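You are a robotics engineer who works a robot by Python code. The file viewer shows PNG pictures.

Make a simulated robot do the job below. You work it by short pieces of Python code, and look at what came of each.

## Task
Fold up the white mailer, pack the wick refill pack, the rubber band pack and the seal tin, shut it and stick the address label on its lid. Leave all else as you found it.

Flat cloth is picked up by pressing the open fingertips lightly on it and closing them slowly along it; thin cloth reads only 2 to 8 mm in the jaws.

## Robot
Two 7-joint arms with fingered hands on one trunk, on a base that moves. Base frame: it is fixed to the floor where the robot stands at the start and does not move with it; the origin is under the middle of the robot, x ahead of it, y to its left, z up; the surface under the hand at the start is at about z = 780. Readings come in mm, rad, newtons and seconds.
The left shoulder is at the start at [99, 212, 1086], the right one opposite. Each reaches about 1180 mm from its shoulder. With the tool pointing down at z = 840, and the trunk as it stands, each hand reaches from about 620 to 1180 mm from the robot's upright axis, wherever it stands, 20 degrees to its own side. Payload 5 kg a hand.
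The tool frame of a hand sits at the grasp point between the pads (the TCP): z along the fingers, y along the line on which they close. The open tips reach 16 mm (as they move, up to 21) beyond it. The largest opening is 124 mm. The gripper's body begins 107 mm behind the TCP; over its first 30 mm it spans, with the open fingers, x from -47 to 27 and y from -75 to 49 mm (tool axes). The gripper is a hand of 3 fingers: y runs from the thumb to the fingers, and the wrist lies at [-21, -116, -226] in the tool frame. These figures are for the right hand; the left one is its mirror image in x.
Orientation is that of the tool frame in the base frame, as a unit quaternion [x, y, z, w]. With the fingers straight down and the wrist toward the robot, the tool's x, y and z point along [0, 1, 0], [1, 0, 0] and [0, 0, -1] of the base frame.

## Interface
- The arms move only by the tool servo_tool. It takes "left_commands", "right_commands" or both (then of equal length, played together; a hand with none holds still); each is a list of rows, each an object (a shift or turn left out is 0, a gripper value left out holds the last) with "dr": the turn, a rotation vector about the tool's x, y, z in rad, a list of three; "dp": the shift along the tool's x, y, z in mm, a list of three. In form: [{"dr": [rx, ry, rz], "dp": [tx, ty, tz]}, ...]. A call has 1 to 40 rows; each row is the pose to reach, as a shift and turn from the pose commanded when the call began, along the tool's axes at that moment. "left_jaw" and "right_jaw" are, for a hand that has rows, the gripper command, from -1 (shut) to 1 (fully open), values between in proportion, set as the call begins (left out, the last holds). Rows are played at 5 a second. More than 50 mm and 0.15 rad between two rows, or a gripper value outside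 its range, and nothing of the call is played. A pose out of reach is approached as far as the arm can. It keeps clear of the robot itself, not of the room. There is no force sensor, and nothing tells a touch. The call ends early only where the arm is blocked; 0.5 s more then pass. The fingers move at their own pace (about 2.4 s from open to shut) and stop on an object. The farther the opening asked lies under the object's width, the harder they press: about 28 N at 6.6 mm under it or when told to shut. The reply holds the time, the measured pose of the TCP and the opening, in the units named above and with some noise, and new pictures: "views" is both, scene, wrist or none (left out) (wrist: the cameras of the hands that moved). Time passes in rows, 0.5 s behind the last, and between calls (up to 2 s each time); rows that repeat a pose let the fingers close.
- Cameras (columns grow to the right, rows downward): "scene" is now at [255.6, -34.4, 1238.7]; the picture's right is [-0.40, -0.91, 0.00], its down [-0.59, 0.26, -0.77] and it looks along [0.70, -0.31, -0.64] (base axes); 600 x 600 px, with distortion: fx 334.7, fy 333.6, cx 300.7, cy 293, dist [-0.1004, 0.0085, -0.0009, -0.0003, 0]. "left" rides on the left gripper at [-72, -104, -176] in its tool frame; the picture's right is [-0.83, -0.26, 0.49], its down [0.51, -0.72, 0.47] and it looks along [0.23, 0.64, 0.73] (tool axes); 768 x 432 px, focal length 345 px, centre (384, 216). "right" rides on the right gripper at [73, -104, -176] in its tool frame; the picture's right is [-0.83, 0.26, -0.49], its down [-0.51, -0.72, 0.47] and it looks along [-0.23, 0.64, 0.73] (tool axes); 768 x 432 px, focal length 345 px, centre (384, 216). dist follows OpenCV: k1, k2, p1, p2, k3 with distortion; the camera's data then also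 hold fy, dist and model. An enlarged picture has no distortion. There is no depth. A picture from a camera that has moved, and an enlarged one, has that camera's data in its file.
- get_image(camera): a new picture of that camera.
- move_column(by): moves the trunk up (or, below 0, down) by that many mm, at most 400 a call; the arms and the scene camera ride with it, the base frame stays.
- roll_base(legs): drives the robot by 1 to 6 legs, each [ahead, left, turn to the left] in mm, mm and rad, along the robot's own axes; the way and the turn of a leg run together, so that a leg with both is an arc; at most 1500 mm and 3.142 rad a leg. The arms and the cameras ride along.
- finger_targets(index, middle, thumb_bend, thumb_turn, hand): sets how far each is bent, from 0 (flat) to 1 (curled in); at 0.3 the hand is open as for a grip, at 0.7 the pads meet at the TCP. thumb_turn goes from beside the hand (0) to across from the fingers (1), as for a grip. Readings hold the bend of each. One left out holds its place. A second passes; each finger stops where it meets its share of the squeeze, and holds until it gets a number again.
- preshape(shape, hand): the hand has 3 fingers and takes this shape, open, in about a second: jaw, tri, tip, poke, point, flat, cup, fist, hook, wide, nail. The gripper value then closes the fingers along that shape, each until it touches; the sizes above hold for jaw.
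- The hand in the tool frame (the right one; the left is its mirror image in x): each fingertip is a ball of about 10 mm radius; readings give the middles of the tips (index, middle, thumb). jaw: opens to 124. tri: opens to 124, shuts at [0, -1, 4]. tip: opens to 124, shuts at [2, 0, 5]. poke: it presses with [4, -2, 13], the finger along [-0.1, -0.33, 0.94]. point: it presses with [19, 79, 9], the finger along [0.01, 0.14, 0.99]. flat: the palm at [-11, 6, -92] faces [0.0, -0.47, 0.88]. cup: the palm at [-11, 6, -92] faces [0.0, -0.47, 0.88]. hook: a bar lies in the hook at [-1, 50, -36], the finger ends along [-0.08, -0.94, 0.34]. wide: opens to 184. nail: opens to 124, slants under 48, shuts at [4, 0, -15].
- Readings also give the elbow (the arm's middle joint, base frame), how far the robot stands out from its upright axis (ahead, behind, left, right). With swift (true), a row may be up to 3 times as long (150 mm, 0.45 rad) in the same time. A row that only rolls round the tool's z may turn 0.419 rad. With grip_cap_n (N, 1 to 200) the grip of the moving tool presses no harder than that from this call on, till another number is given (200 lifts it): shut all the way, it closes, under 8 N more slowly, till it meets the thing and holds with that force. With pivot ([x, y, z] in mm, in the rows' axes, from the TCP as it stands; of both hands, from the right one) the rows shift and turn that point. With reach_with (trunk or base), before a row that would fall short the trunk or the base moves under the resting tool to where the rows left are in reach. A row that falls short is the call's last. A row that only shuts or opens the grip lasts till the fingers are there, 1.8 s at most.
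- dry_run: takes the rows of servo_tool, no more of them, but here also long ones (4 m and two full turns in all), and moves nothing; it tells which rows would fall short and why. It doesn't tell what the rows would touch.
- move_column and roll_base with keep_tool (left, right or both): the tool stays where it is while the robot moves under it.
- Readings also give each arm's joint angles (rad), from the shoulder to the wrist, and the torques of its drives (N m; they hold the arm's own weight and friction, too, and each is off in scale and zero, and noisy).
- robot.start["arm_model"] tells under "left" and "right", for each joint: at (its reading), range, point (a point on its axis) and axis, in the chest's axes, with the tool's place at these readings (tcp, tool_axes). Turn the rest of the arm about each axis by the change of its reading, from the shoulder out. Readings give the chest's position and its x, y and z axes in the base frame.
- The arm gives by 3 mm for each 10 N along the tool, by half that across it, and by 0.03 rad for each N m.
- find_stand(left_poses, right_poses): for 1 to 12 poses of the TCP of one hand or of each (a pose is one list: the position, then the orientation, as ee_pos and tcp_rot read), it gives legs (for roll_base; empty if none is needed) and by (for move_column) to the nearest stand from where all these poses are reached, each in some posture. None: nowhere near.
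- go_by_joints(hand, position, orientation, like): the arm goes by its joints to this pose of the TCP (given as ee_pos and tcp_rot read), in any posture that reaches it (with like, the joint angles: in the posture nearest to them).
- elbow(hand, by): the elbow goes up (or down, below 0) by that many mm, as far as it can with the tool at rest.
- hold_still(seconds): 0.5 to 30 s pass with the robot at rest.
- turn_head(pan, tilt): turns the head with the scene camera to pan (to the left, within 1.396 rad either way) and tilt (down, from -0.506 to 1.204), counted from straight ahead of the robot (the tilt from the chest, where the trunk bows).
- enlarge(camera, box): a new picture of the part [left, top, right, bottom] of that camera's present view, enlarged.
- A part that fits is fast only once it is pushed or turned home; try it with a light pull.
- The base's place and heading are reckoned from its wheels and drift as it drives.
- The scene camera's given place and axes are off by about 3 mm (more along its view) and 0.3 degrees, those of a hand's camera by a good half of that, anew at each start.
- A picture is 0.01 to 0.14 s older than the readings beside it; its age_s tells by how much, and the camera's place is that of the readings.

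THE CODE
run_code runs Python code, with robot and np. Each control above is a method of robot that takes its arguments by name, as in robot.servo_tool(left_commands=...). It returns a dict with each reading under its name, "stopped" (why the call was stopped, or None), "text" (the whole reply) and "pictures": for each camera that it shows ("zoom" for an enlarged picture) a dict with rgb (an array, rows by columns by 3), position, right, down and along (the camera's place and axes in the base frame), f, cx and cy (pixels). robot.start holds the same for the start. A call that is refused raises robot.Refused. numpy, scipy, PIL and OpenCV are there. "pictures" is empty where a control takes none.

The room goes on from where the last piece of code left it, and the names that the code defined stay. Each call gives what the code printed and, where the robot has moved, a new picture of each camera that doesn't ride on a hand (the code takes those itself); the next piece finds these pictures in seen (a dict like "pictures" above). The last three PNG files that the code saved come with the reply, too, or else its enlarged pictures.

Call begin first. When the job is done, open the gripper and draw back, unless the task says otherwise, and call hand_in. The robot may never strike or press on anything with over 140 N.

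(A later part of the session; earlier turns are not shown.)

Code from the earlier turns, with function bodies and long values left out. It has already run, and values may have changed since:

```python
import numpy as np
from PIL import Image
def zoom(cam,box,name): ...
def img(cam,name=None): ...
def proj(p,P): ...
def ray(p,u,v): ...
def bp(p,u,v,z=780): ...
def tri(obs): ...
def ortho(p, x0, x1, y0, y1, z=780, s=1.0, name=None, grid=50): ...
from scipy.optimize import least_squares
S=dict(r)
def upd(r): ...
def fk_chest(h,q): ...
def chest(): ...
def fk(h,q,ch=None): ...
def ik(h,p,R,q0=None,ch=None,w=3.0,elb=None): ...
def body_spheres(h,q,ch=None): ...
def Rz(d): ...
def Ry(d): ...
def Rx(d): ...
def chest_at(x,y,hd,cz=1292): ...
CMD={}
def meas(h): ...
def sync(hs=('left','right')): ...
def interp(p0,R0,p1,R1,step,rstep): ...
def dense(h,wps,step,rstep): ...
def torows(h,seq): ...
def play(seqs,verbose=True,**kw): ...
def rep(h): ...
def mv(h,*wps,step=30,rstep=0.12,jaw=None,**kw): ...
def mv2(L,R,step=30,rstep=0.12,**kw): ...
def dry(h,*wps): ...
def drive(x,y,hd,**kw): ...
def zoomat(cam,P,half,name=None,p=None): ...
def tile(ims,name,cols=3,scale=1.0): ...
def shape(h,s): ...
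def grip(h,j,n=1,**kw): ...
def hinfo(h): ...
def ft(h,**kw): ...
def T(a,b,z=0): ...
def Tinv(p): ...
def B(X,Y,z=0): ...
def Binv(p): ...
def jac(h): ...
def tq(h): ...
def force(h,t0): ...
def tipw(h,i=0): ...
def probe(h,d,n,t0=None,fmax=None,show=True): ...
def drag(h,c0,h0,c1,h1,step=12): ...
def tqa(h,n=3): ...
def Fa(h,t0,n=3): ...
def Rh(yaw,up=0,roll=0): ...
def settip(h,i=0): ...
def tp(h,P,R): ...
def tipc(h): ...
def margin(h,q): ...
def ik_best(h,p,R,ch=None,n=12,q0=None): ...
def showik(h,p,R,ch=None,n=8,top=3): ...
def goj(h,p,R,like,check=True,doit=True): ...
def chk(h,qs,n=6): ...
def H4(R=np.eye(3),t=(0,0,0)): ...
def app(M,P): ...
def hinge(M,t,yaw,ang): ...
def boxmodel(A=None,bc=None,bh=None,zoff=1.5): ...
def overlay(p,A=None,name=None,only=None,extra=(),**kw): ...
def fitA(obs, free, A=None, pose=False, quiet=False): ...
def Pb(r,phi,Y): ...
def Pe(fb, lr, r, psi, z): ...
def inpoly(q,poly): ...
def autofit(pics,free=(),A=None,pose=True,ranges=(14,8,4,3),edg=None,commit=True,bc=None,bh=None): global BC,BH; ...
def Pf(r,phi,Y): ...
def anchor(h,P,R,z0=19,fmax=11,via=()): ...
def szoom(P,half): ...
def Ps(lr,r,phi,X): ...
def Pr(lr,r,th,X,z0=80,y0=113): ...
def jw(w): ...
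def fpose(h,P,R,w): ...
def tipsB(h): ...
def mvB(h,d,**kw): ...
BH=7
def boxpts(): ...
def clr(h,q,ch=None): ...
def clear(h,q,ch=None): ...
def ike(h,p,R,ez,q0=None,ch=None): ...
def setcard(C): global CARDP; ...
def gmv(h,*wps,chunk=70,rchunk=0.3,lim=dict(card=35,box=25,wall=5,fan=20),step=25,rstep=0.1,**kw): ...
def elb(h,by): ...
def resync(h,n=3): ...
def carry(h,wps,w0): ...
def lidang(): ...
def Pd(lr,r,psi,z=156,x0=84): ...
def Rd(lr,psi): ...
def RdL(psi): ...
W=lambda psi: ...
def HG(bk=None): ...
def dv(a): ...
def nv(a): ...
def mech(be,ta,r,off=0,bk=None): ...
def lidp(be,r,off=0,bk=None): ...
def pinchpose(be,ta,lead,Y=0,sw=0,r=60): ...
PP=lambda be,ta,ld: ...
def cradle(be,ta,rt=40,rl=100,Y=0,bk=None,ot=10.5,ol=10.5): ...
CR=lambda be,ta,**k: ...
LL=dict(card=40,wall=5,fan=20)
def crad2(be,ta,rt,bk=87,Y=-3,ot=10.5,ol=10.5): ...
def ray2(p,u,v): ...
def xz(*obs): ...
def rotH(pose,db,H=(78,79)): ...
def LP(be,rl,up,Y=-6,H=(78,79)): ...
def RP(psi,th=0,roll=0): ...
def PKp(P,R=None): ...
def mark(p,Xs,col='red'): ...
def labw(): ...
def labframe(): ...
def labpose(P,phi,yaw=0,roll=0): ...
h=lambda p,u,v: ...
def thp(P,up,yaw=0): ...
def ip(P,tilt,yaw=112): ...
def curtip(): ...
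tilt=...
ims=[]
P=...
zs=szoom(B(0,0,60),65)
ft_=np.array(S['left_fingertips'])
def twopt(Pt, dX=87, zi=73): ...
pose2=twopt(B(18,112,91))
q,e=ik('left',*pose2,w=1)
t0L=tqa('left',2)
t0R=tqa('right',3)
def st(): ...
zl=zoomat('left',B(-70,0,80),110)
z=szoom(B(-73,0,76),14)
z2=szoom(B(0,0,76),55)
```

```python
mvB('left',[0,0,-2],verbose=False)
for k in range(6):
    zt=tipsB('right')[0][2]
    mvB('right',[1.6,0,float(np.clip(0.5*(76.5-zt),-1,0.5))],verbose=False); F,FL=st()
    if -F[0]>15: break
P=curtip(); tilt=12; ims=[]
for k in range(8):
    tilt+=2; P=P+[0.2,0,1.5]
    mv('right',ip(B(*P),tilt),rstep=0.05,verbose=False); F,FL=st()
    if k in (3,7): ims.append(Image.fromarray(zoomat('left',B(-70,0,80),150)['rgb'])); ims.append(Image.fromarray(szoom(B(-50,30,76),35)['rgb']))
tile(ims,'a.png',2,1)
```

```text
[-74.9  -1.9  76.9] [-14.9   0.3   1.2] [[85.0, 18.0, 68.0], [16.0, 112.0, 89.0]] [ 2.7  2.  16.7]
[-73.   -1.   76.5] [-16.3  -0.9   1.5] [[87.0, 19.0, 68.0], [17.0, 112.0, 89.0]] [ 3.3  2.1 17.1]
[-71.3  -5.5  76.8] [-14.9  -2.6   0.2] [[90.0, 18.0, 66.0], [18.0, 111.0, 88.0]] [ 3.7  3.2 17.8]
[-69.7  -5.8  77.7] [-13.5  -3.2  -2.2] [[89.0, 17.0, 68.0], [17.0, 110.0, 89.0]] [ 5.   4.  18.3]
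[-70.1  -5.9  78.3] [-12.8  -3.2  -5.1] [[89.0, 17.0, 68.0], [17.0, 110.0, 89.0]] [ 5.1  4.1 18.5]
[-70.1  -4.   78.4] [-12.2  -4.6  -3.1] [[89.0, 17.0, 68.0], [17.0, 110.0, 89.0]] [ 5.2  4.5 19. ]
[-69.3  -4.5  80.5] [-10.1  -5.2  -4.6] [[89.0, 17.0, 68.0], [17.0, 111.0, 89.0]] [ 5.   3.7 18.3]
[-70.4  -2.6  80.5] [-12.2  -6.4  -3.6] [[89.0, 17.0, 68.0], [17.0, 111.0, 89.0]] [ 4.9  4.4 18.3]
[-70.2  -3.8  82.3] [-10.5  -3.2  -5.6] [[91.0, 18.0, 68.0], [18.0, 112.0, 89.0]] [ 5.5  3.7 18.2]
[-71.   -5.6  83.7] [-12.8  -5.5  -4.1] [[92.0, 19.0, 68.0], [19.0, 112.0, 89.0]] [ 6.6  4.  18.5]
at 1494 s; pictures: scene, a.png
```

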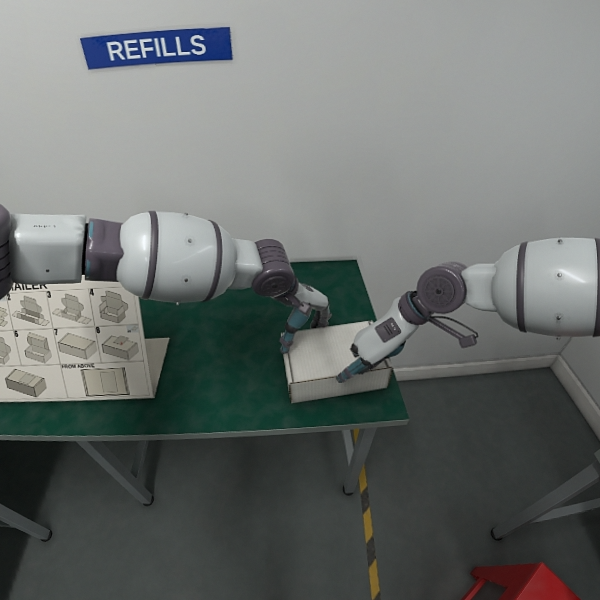

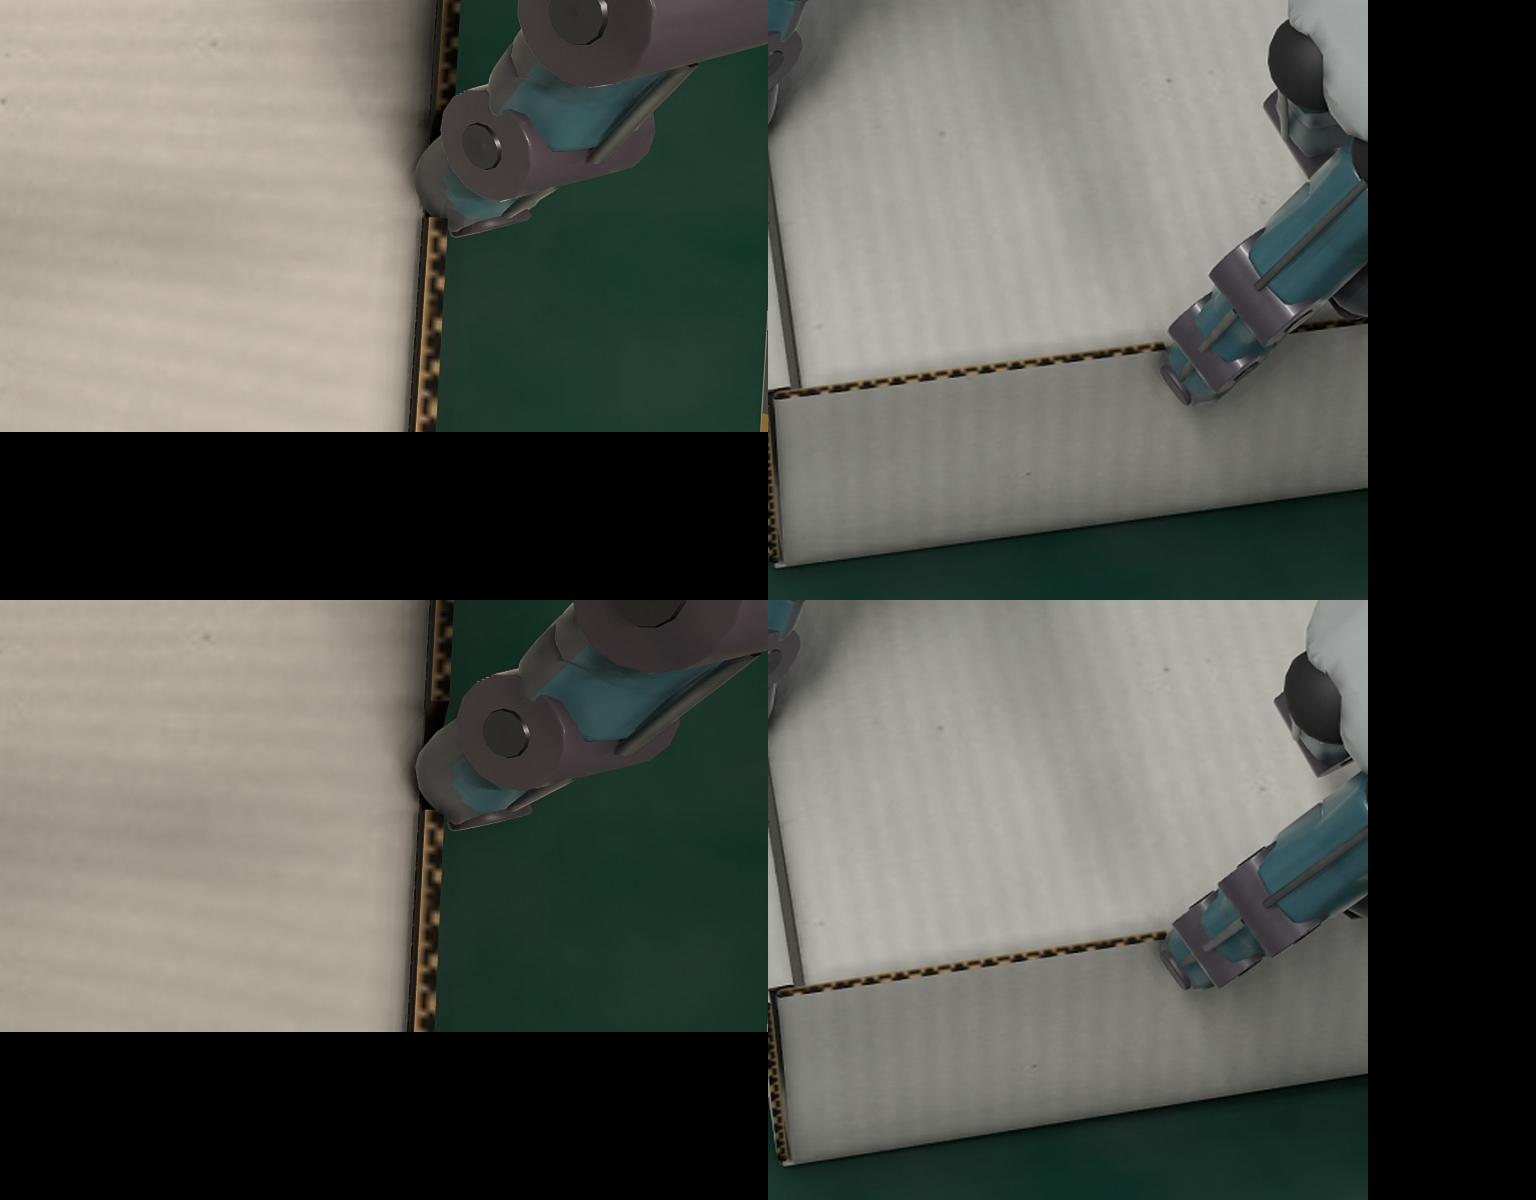

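```python
P=curtip()
mv('right',ip(B(*(P+[-2,-2,-7])),22),ip(B(*(P+[-14,-5,-6])),16),ip(B(*(P+[-32,-8,5])),12),ip(B(*(P+[-40,-30,60])),12),step=4,rstep=0.05,verbose=False)
mvB('left',[3,0,18],step=4,verbose=False); mvB('left',[5,10,45],step=15,verbose=False)
gmv('right',ip(B(-110,-150,170),10,100),lim=LL)
zs=szoom(B(0,0,60),70)
a,x=autofit([zs],['F'],edg={'front':[0,1,2,3],'sL':[0,1,2,3],'sR':[1],'back':[1]},ranges=(20,12,8,5,3),bh=BH+4)
print(Tinv(B(-75,-116,0)),Tinv(B(75,-116,0)))
overlay(zs,name='a.png',only=['front','tL','tR','back'])
q=np.array(S['right_joint angles'])
for t,y in [(12,125),(12,140),(25,140),(12,155),(25,155)]:
    q,e=ik('right',*ip(B(-80,0,77),t,y-BH+3),q,w=1); print(t,y,q.round(2).tolist(),'e%.0f'%e,fk('right',q)[0][3].round(),clear('right',q))
```

```text
right pos [ 583.2 -932.1  955.3] err [ 0.5 -0.4  0.1] rerr [ 5. -1. -1.] w 0.0 clr card 598 fing, box 147 fing, fan 150 upper, wall 501 wrist, table 214 fing q [2.02, 1.18, -1.97, 1.81, 2.17, -0.96, -1.54]
elbow [256.0, -1285.0, 1318.9]
fit {'F': 93.0} [ 629.9 -702.    10. ] n 174 med 0.50
[60.7 23.5  0. ] [210.7  26.2   0. ]
12 125 [1.88, 0.79, -1.96, 1.67, 2.11, -0.91, -1.65] e0 [  393. -1163.  1284.] card 429 fing, box 43 fing, fan 206 upper, wall 424 fore, table 122 fing
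12 140 [1.89, 0.69, -1.96, 1.59, 2.11, -1.07, -1.83] e0 [  421. -1124.  1285.] card 419 fing, box 45 fing, fan 243 upper, wall 391 fore, table 122 fing
25 140 [1.93, 0.78, -1.98, 1.78, 1.9, -0.87, -1.74] e0 [  396. -1161.  1302.] card 423 fing, box 47 fing, fan 219 upper, wall 451 fore, table 125 fing
12 155 [1.89, 0.6, -1.95, 1.52, 2.08, -1.22, -1.99] e0 [  443. -1084.  1285.] card 409 fing, box 45 fing, fan 281 upper, wall 368 fore, table 123 fing
25 155 [1.94, 0.69, -1.97, 1.73, 1.87, -1.02, -1.87] e0 [  422. -1123.  1305.] card 414 fing, box 47 fing, fan 255 upper, wall 430 fore, table 125 fing
at 1505 s; pictures: scene, a.png
```

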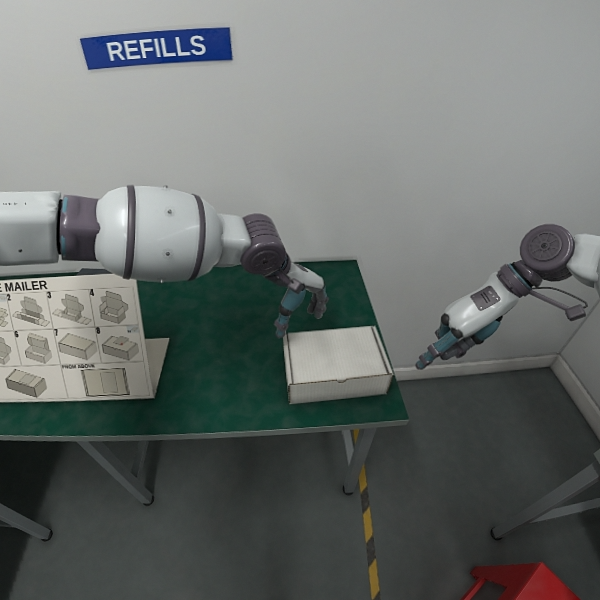

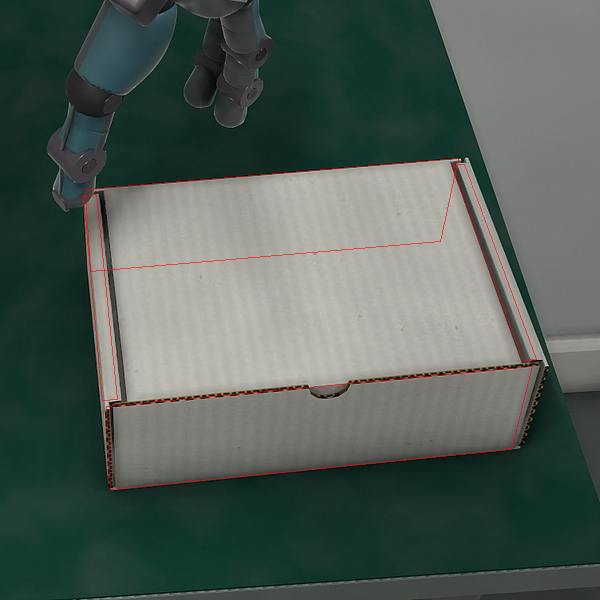

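```python
BOXP=boxpts()
pose2=twopt(B(10,111.5,91),dX=85.5)
mv('left',(pose2[0]+Rz(BH)@[3,0,35],pose2[1]),(pose2[0]+Rz(BH)@[2,0,4],pose2[1]),(pose2[0]+[0,0,3],pose2[1]),step=10)
t0L=tqa('left',2)
for k in range(8):
    mvB('left',[0,0,-2.5],verbose=False); FL=Rz(-BH)@force('left',t0L)
    if FL[2]>17: break
print(tipsB('left')[[0,2]].round(1).tolist(),FL.round(1))
YW=150
gmv('right',ip(B(-105,-60,150),20,125),ip(B(-98,-5,110),25,YW),lim=LL)
settip('right'); mv('right',ip(B(-86,-1.5,77),25,YW),step=10)
t0R=tqa('right',3)
mvB('right',[3,0,0],verbose=False); st()
zl=zoomat('left',B(-70,0,80),110); z=szoom(B(-73,0,76),14); z2=szoom(B(0,0,76),55)
tile([Image.fromarray(k['rgb']) for k in (z2,z,zl)],'a.png',2,1)
```

```text
yaw,up [-44.8  -8.5] index [85.5 26.3 73. ] mid [102.1  40.8  73.3]
left pos [ 668.4 -624.4  869.6] err [-0.2 -0.4  0.2] rerr [-0. -3. -3.] w 95.9 clr card 176 fore, box 45 fing, fan 710 cam, wall 350 fing, table 122 fing q [1.91, 0.51, -1.98, 1.68, 1.17, -0.74, 0.71]
[[86.9, 22.7, 65.4], [10.4, 111.1, 88.4]] [-1.4  3.  19.8]
right pos [ 607.6 -732.4  922.9] err [1.7 2.1 1.1] rerr [ 6. -3. -1.] w 0.0 clr card 426 fing, box 85 fing, fan 261 upper, wall 445 fore, table 160 fing q [2.02, 0.71, -1.99, 1.8, 1.9, -1.05, -1.87]
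elbow [415.8, -1135.4, 1329.5]
right pos [ 618.6 -728.   889.9] err [1.5 1.  1.2] rerr [ 6. -3. -1.] w 0.0 clr card 415 fing, box 50 fing, fan 263 upper, wall 433 fore, table 126 fing q [1.98, 0.68, -2.01, 1.74, 1.89, -1.01, -1.9]
[-81.   -1.2  78.4] [ 0.  -0.1 -0.2] [[85.0, 24.0, 68.0], [10.0, 110.0, 90.0]] [-3.3  6.1 20.9]
at 1520 s; pictures: scene, a.png
```

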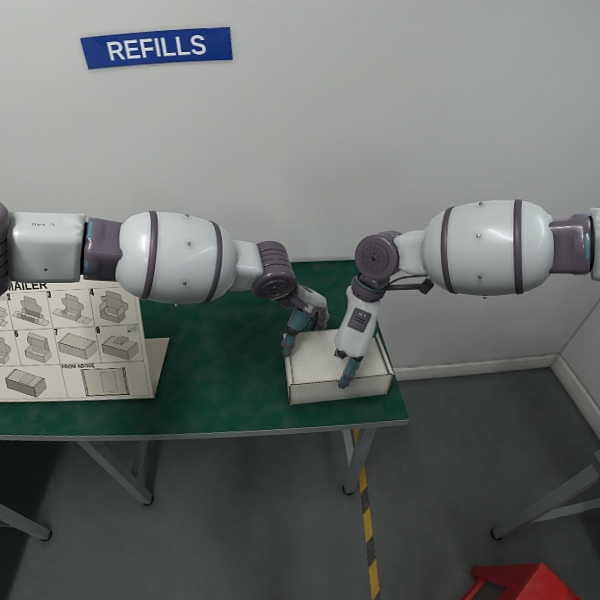

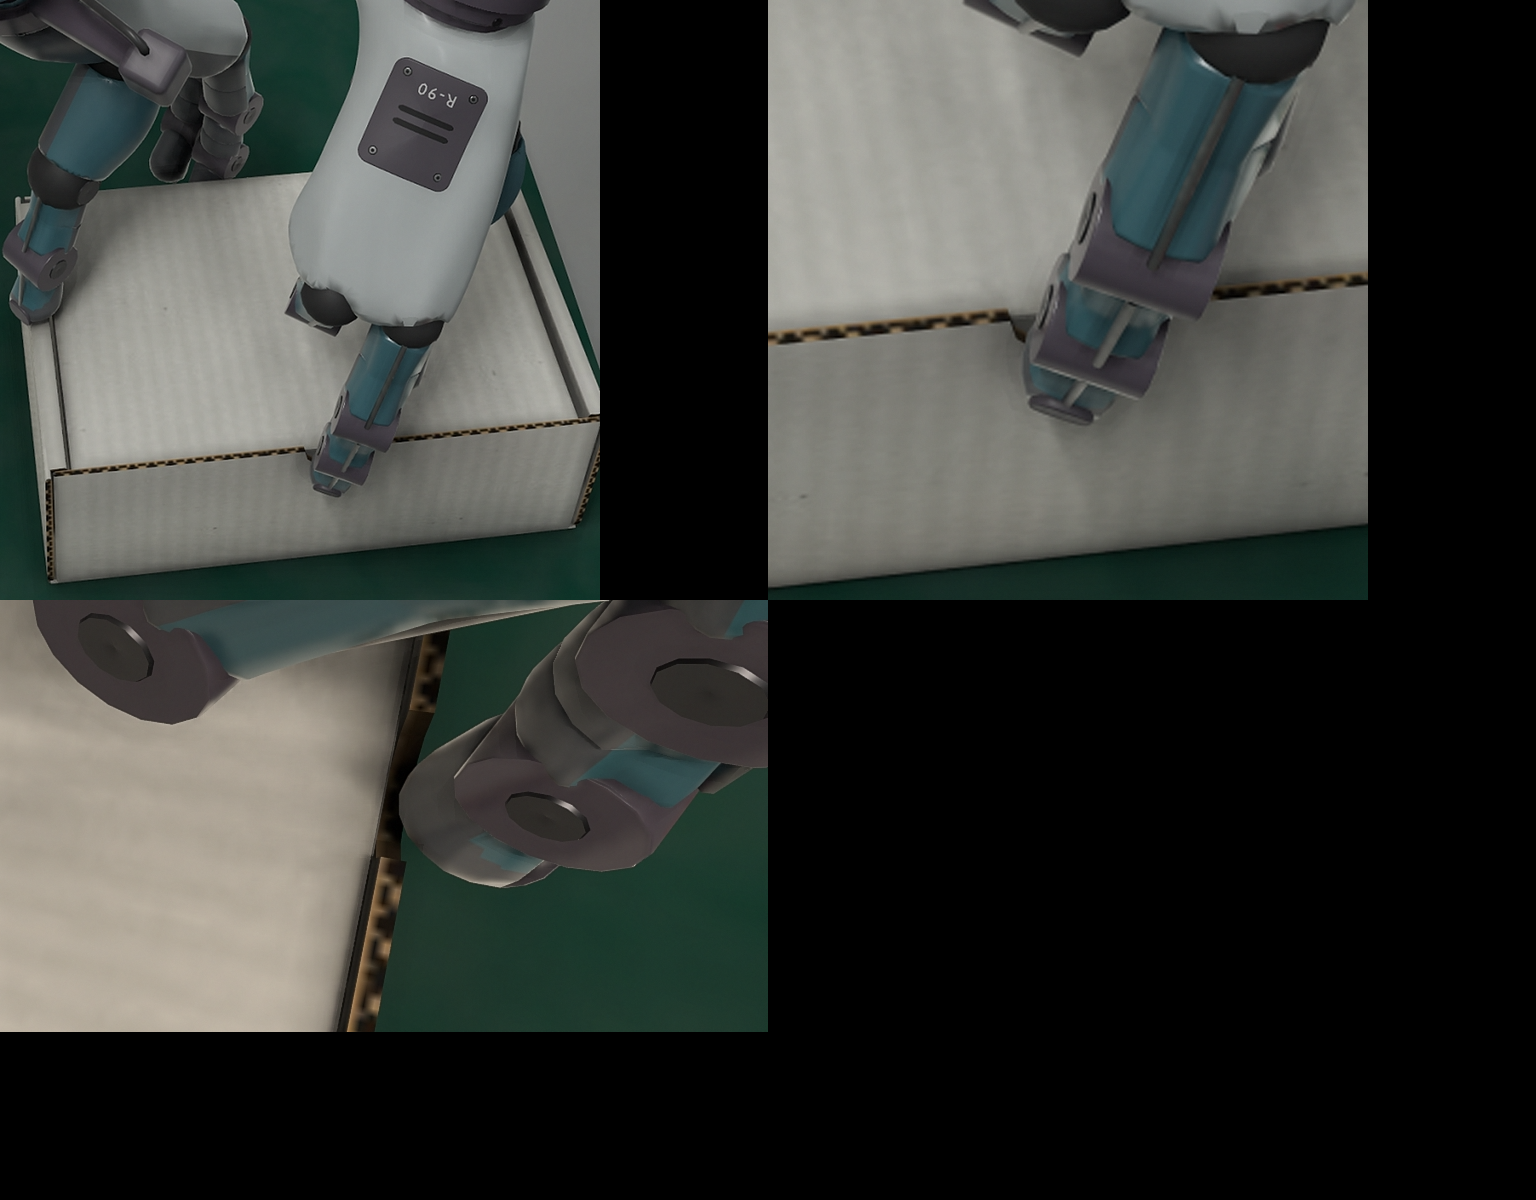

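```python
mvB('left',[-1,3,0],verbose=False)
for k in range(12):
    zt=tipsB('right')[0][2]
    mvB('right',[1.6,0,float(np.clip(0.5*(76.0-zt),-1,0.5))],verbose=False); F,FL=st()
    if -F[0]>8: break
P=curtip(); tilt=25; ims=[Image.fromarray(zoomat('left',B(-70,0,80),150)['rgb']),Image.fromarray(szoom(B(-50,30,76),35)['rgb'])]
for k in range(6):
    tilt+=2.5; P=P+[0.2,0,1.3]
    mv('right',ip(B(*P),tilt,YW),rstep=0.05,verbose=False); F,FL=st()
ims+=[Image.fromarray(zoomat('left',B(-70,0,80),150)['rgb']),Image.fromarray(szoom(B(-50,30,76),35)['rgb'])]
tile(ims,'a.png',2,1)
```

```text
[-78.5  -1.7  77.1] [-0.1  0.1  0.2] [[84.0, 27.0, 67.0], [9.0, 111.0, 88.0]] [-2.1  3.  23.4]
[-79.8  -1.5  75.8] [-0.4 -0.   0.1] [[85.0, 26.0, 67.0], [10.0, 112.0, 88.0]] [-1.6  2.1 21.2]
[-79.1  -1.9  76.8] [-2.   0.7  1.3] [[85.0, 26.0, 67.0], [10.0, 112.0, 89.0]] [-1.5  1.7 21.6]
[-79.1  -2.2  75.6] [-2.9 -0.2  1.9] [[85.0, 26.0, 67.0], [10.0, 112.0, 88.0]] [-1.4  1.9 21.7]
[-78.6  -2.3  76.2] [-4.3  0.2 -0.4] [[85.0, 27.0, 66.0], [9.0, 113.0, 89.0]] [-0.8  1.9 19.9]
[-76.8  -2.2  78.1] [-6.4  0.6  0.5] [[86.0, 26.0, 66.0], [10.0, 113.0, 89.0]] [-0.1  1.7 19.5]
[-73.8  -3.5  77.3] [-7.1  1.9  0.6] [[86.0, 27.0, 66.0], [12.0, 114.0, 87.0]] [ 0.2  1.6 20.6]
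[-74.9  -1.9  76.2] [-8.5  0.6  3.4] [[86.0, 26.0, 66.0], [10.0, 112.0, 89.0]] [ 1.7  1.5 18. ]
[-74.4  -2.1  76.8] [-8.6 -0.6  0.5] [[86.0, 26.0, 66.0], [10.0, 112.0, 88.0]] [ 2.4  2.  18.7]
[-73.2  -2.7  77.3] [-9.4  0.7  0.5] [[88.0, 26.0, 68.0], [10.0, 113.0, 89.0]] [ 2.7  1.  20. ]
[-72.6  -1.4  77.2] [-8.8 -0.8 -0.3] [[88.0, 28.0, 67.0], [11.0, 113.0, 88.0]] [ 2.2  1.7 18.8]
[-73.1  -2.6  79.6] [-9.9 -0.5 -1.8] [[86.0, 28.0, 68.0], [12.0, 113.0, 88.0]] [ 2.6  2.3 18. ]
[-72.1  -2.9  79.3] [-11.4  -1.4   1.1] [[86.0, 27.0, 67.0], [10.0, 113.0, 88.0]] [ 2.5  2.7 20.6]
[-71.2  -4.   82.6] [-10.3  -2.5   2. ] [[85.0, 26.0, 68.0], [10.0, 111.0, 90.0]] [ 2.4  3.2 20.2]
at 1531 s; pictures: scene, a.png
```

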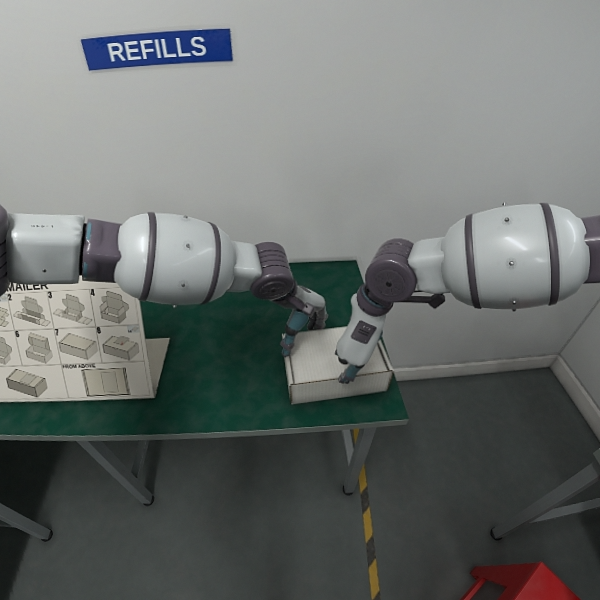

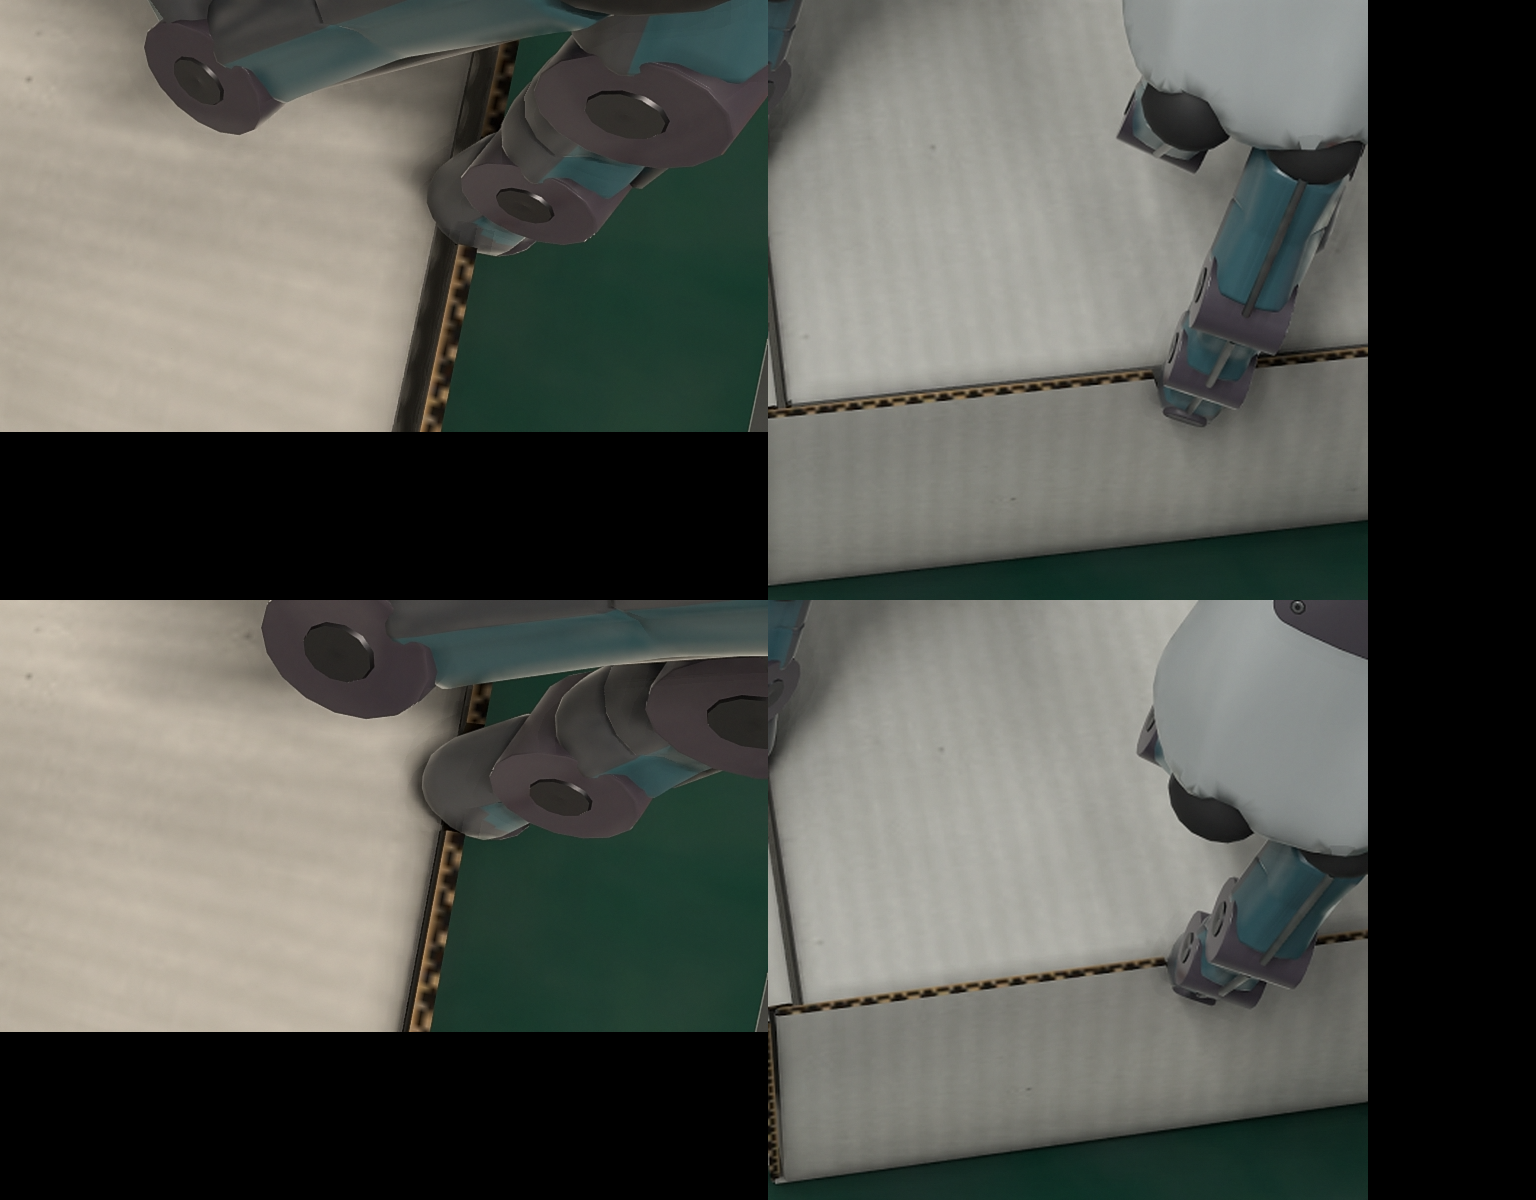

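```python
P=curtip()
mv('right',ip(B(*(P+[-8,0,-2])),36,YW),ip(B(*(P+[-25,-2,2])),28,YW),ip(B(*(P+[-40,-15,50])),20,140),step=5,rstep=0.06,verbose=False)
mvB('left',[3,0,18],step=4,verbose=False); mvB('left',[5,10,45],step=15,verbose=False)
gmv('right',ip(B(-110,-100,250),10,100),tp('right',np.array([560,-720,1230.]),Rh(90,0)),lim=LL)
upd(robot.turn_head(pan=-0.1,tilt=0.2))
Pt=tipw('right',0); z=szoom(Pt+[0,0,8],17); print(z['position'],Pt)
im=mark(z,[Pt]+[Pt+10*np.array([0,np.cos(a),np.sin(a)]) for a in np.radians(np.arange(0,360,30))]); 
p,R=CMD['right']
gmv('right',tp('right',np.array([560,-720,1230.]),Rh(30,0)),lim=LL)
Pt=tipw('right',0); z2=szoom(Pt+[0,0,8],17)
tile([im,mark(z2,[Pt])],'a.png',2,1)
upd(robot.turn_head(pan=0,tilt=0.72))
```

```text
right pos [ 580.6 -795.9 1229.6] err [ 2.6  1.  -0.1] rerr [-0.  0.  0.] w 0.0 clr card 532 fing, box 409 thumb, fan 259 upper, wall 480 wrist, table 488 thumb q [2.4, 1.0, -1.86, 1.86, 2.27, -1.11, -0.76]
elbow [301.4, -1238.6, 1427.3]
[ 147.3 -663.9 1523.3] [ 561.4 -719.7 1229.1]
right pos [ 505.  -775.4 1231.4] err [ 2.6 -1.4  1.7] rerr [5. 1. 2.] w 0.0 clr card 542 fing, box 413 fing, fan 277 upper, wall 537 fing, table 487 thumb q [2.6, 1.08, -1.94, 2.34, 1.48, -1.07, 0.87]
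elbow [247.7, -1262.2, 1455.4]
at 1555 s; pictures: scene, a.png
```

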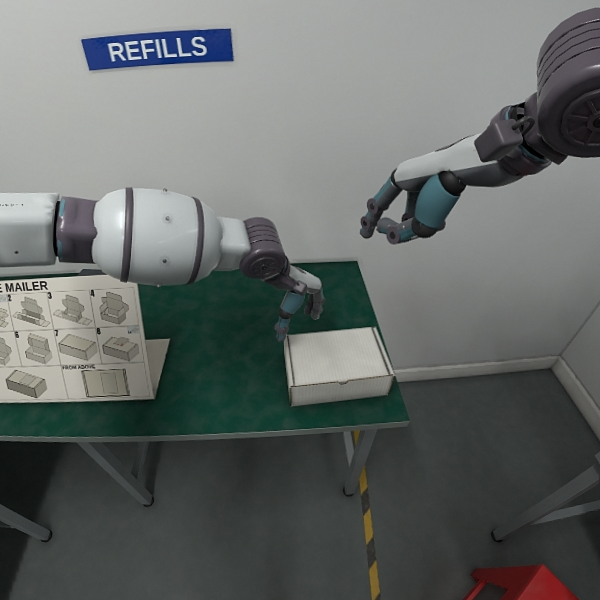

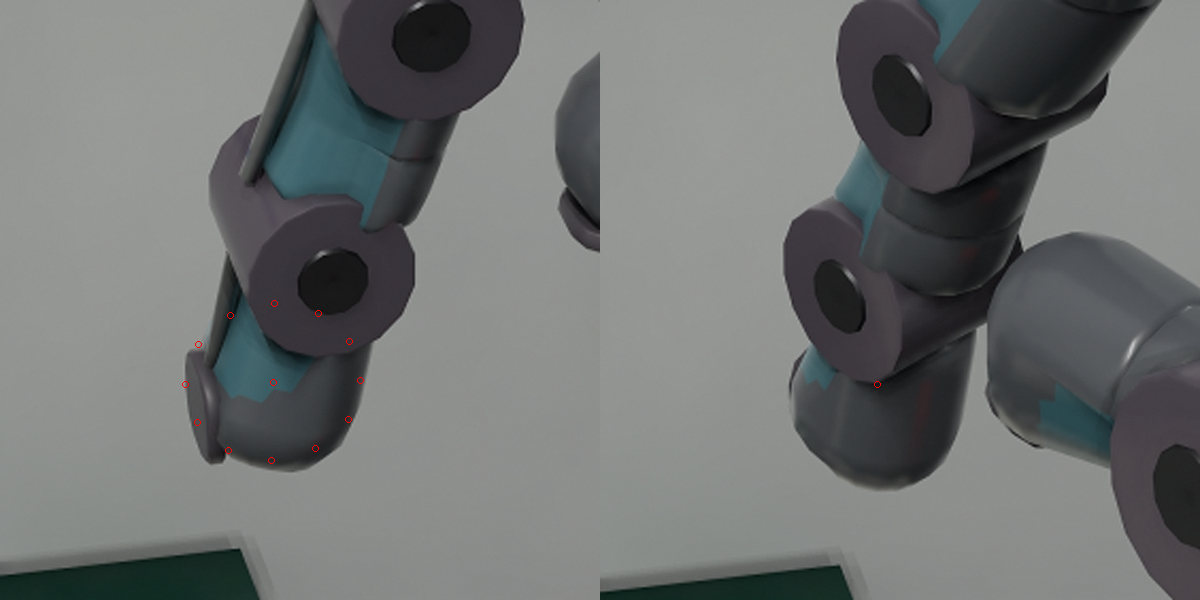

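```python
zs=szoom(B(0,0,60),70)
a,x=autofit([zs],['F'],edg={'front':[0,1,2,3],'sL':[0,1,2,3],'sR':[1],'back':[1]},ranges=(10,8,5,3))
BOXP=boxpts()
pose2=twopt(B(5,112.5,91),dX=93)
mv('left',(pose2[0]+Rz(BH)@[0,0,35],pose2[1]),(pose2[0]+[0,0,3],pose2[1]),step=10)
t0L=tqa('left',2)
for k in range(8):
    mvB('left',[0,0.4,-2.5],verbose=False); FL=Rz(-BH)@force('left',t0L)
    if FL[2]>17: break
print(tipsB('left')[[0,2]].round(1).tolist(),FL.round(1))
RF=Rh(BH+35,-5)
gmv('right',tp('right',B(-60,-20,200),RF),tp('right',B(-56,30,110),RF),lim=LL)
settip('right'); mv('right',tp('right',B(-56,30,92),RF),step=8)
t0R=tqa('right',2)
for k in range(6):
    mvB('right',[0,0,-1.5],verbose=False); F,FL=st()
    if F[2]>2: break
for k in range(12):
    mvB('right',[-2,0,0],verbose=False); F,FL=st()
    if F[0]>7: break
zl=zoomat('left',B(-70,0,80),200); z2=szoom(B(0,0,76),55)
tile([Image.fromarray(k['rgb']) for k in (z2,zl)],'a.png',2,1)
```

```text
fit {'F': 94.3} [ 629.  -703.3   11. ] n 173 med 0.30
yaw,up [-35.7  -8.5] index [93.  40.3 73. ] mid [107.1  57.3  73.3]
left pos [ 667.4 -616.6  868.4] err [ 1.6 -0.1 -1. ] rerr [-1.  4.  1.] w 95.0 clr card 180 fore, box 47 fing, fan 700 cam, wall 344 fing, table 122 fing q [1.9, 0.52, -1.97, 1.71, 1.06, -0.83, 0.95]
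[[91.4, 39.6, 68.5], [3.7, 114.7, 88.6]] [ 0.3  1.7 20. ]
right pos [ 529.9 -752.3  898.3] err [ 1.9 -0.2  1.9] rerr [-1. -5.  1.] w 0.0 clr card 420 fing, box 78 fing, fan 191 upper, wall 506 fing, table 155 fing q [2.04, 0.92, -2.13, 2.15, 0.92, -0.69, 0.79]
elbow [352.7, -1215.1, 1327.2]
right pos [ 532.3 -753.1  880.2] err [ 3.  -0.1  1.2] rerr [-1. -5.  1.] w 0.0 clr card 418 fing, box 61 fing, fan 185 upper, wall 505 fing, table 137 fing q [2.0, 0.92, -2.13, 2.14, 0.89, -0.68, 0.8]
[-54.1  29.5  90.7] [ 0.   1.2 -2.4] [[92.0, 40.0, 68.0], [5.0, 113.0, 89.0]] [-0.8  2.4 18.6]
[-54.9  29.   91.5] [-0.3 -0.4 -0.3] [[92.0, 40.0, 68.0], [4.0, 113.0, 89.0]] [-1.1  2.4 18.6]
[-55.5  28.1  89.2] [-0.2  0.1 -1.8] [[92.0, 40.0, 68.0], [4.0, 113.0, 89.0]] [-1.3  2.7 18.8]
[-53.5  30.4  87.2] [ 0.1 -0.9  0.5] [[92.0, 40.0, 68.0], [5.0, 113.0, 89.0]] [-1.8  3.1 19.6]
[-53.7  29.9  85.8] [ 1.1  0.1 -1.8] [[92.0, 40.0, 68.0], [4.0, 113.0, 89.0]] [-1.5  2.7 19.1]
[-54.9  30.3  85.7] [0.1 0.  1.4] [[91.0, 40.0, 69.0], [4.0, 113.0, 89.0]] [-1.3  2.4 18.8]
[-54.2  28.9  85.3] [ 2.1  0.6 -0.9] [[92.0, 40.0, 69.0], [4.0, 113.0, 89.0]] [-1.7  2.9 19.2]
[-58.9  28.3  85.8] [1.5 1.2 1.1] [[91.0, 39.0, 67.0], [5.0, 113.0, 89.0]] [-1.5  2.7 19.3]
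[-60.4  28.7  85.8] [-0.1  0.1  1.5] [[92.0, 40.0, 68.0], [5.0, 113.0, 89.0]] [-1.2  2.4 18.4]
[-60.8  30.3  85.6] [-0.3 -1.   1.7] [[92.0, 41.0, 66.0], [4.0, 114.0, 87.0]] [-1.5  3.  18.4]
[-62.5  30.3  85.2] [-0.   0.8  1. ] [[92.0, 40.0, 68.0], [4.0, 113.0, 89.0]] [-0.9  2.5 18.5]
[-65.   30.1  85.9] [ 0.2 -0.7  3. ] [[93.0, 40.0, 68.0], [4.0, 113.0, 89.0]] [-1.9  2.8 19.5]
[-65.2  29.   85.2] [ 2.3 -0.5  3.6] [[93.0, 40.0, 68.0], [3.0, 113.0, 89.0]] [-2.2  3.4 19.8]
[-66.8  28.4  86.7] [ 1.8 -0.8  5.1] [[91.0, 39.0, 68.0], [3.0, 113.0, 89.0]] [-1.4  2.5 19.1]
[-71.   28.6  85.3] [3.1 1.3 2. ] [[91.0, 39.0, 66.0], [5.0, 114.0, 88.0]] [-2.5  2.9 18.1]
[-69.9  29.1  85.2] [4.  0.3 1.3] [[93.0, 40.0, 67.0], [4.0, 113.0, 88.0]] [-1.7  2.4 18.8]
[-73.9  28.9  86.4] [3.2 0.7 1.9] [[93.0, 40.0, 67.0], [6.0, 113.0, 87.0]] [-2.6  3.2 19.4]
[-74.   27.5  84.7] [3.7 0.3 3. ] [[93.0, 40.0, 67.0], [4.0, 114.0, 87.0]] [-2.1  2.9 19.2]
at 1582 s; pictures: scene, a.png
```

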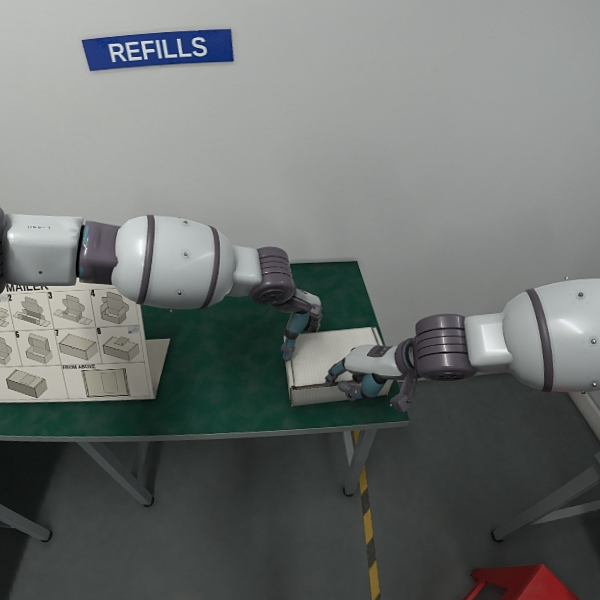

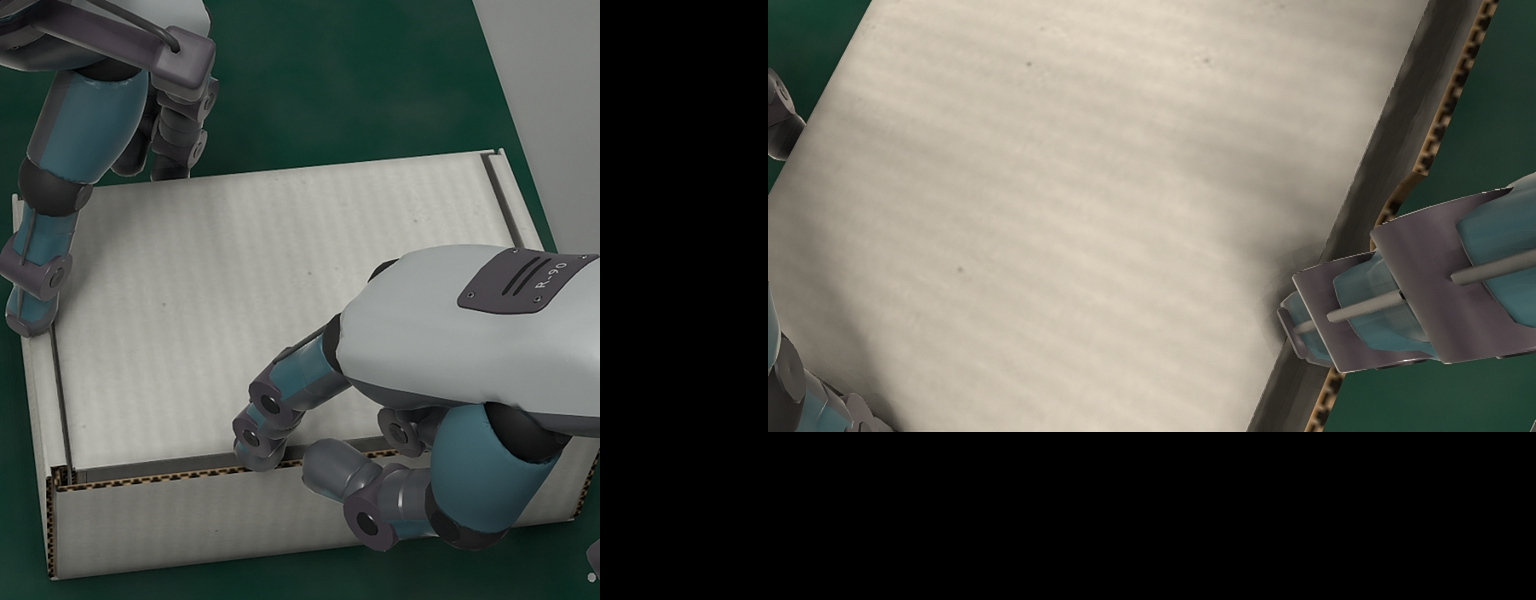

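```python
for k in range(10):
    mvB('right',[-1.3,0,-1.2],verbose=False); F,FL=st()
    if F[0]>6.5 or F[2]>9: break
zl=zoomat('left',B(-70,0,80),200); z2=szoom(B(0,0,76),55)
tile([Image.fromarray(k['rgb']) for k in (z2,zl)],'a.png',2,1)
```

```text
[-74.6  28.1  87.7] [6.2 1.  2.9] [[93.0, 40.0, 67.0], [4.0, 114.0, 87.0]] [-1.8  3.  18.8]
[-76.   30.   88.2] [4.9 1.1 6.4] [[93.0, 40.0, 67.0], [4.0, 114.0, 87.0]] [-2.1  2.9 18.9]
[-79.1  28.7  84.8] [5.5 0.5 7.3] [[93.0, 41.0, 67.0], [4.0, 115.0, 88.0]] [-1.1  2.  19.4]
[-79.5  29.5  85. ] [ 4.5  0.  10.7] [[93.0, 42.0, 68.0], [5.0, 115.0, 90.0]] [-2.5  3.3 19.3]
at 1585 s; pictures: scene, a.png
```

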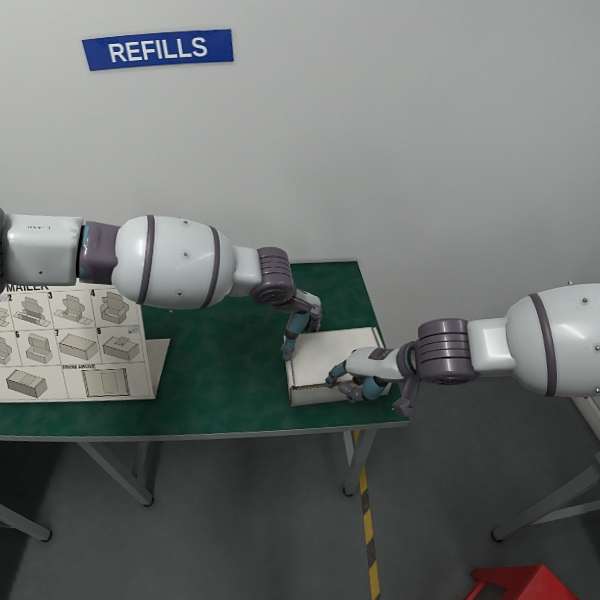

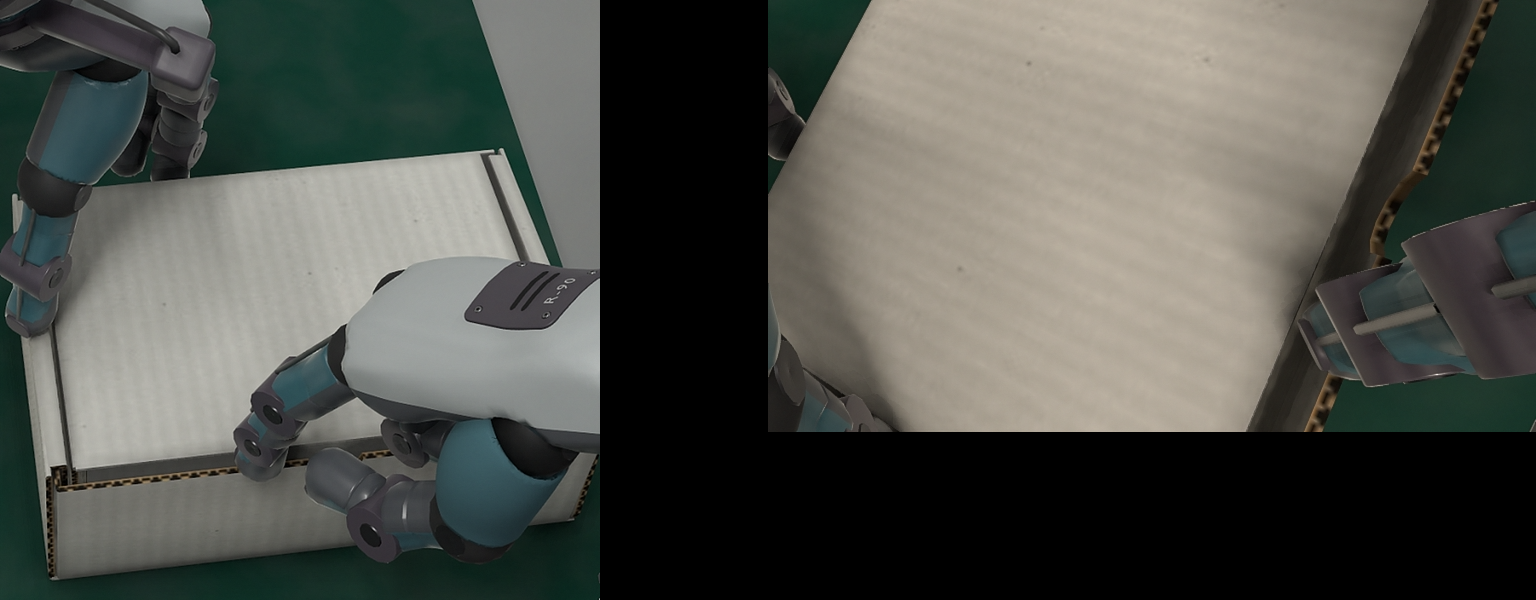

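```python
mvB('right',[3,0,8],step=4,verbose=False); mvB('right',[0,0,25],step=12,verbose=False)
gmv('right',ip(B(-84,-2,120),0,92),lim=LL)
settip('right')
z0=szoom(B(0,0,76),55)
mv('right',ip(B(-84,-2,79),0,92),step=10)
t0R=tqa('right',3)
for k in range(12):
    zt=tipsB('right')[0][2]
    mvB('right',[1.8,0,float(np.clip(0.5*(76.5-zt),-1,0.5))],verbose=False); F,FL=st()
    if -F[0]>5.5: break
zl=zoomat('left',B(-70,0,80),200); z2=szoom(B(0,0,76),55); z=szoom(B(-73,0,76),14)
tile([Image.fromarray(k['rgb']) for k in (z0,z2,z,zl)],'a.png',2,1)
```

```text
right pos [ 585.5 -790.9  902.5] err [2.3 0.7 2.2] rerr [ 6. -3. -2.] w 0.0 clr card 451 fing, box 82 thumb, fan 164 upper, wall 452 fore, table 160 thumb q [1.86, 0.92, -1.88, 1.75, 2.12, -0.88, -1.21]
elbow [354.3, -1209.7, 1283.0]
right pos [ 584.8 -793.7  860.6] err [ 2.2 -1.   1.6] rerr [ 4. -4. -4.] w 0.0 clr card 448 fing, box 41 thumb, fan 158 upper, wall 453 fore, table 117 thumb q [1.81, 0.9, -1.9, 1.71, 2.11, -0.84, -1.25]
[-79.9  -2.5  79.9] [ 0.2 -0.7  0.2] [[91.0, 40.0, 67.0], [3.0, 114.0, 89.0]] [-2.4  2.6 19. ]
[-78.5  -2.5  79.6] [-0.2 -0.1  1.5] [[91.0, 40.0, 67.0], [4.0, 114.0, 89.0]] [-1.9  2.3 18.2]
[-77.8  -2.5  77.9] [-0.6 -1.   1.8] [[91.0, 41.0, 66.0], [4.0, 114.0, 89.0]] [-2.8  3.1 19.3]
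[-76.4  -4.   78.5] [-1.8  0.   2.3] [[90.0, 41.0, 66.0], [4.0, 114.0, 89.0]] [-2.5  2.8 18.9]
[-75.4  -3.8  77.4] [-2.7 -0.3  3.4] [[91.0, 39.0, 68.0], [6.0, 112.0, 88.0]] [-1.4  2.2 19. ]
[-75.2  -1.9  77.3] [-3.9  0.2  3.3] [[90.0, 40.0, 67.0], [3.0, 113.0, 88.0]] [-2.6  3.2 18.7]
[-69.6  -3.4  76.2] [-3.6 -1.3  4.8] [[91.0, 40.0, 67.0], [3.0, 113.0, 88.0]] [-2.2  3.1 18.4]
[-68.4  -2.4  76.9] [-3.8  1.   2.3] [[93.0, 40.0, 67.0], [5.0, 113.0, 88.0]] [-2.   3.  19.5]
[-68.9  -3.5  76.3] [-4.4  1.4  1.1] [[93.0, 40.0, 66.0], [5.0, 114.0, 88.0]] [-1.5  3.  17.7]
[-67.9  -2.6  76.3] [-6.  -0.1  2.7] [[93.0, 40.0, 67.0], [4.0, 113.0, 87.0]] [-0.7  2.1 17.4]
at 1600 s; pictures: scene, a.png
```

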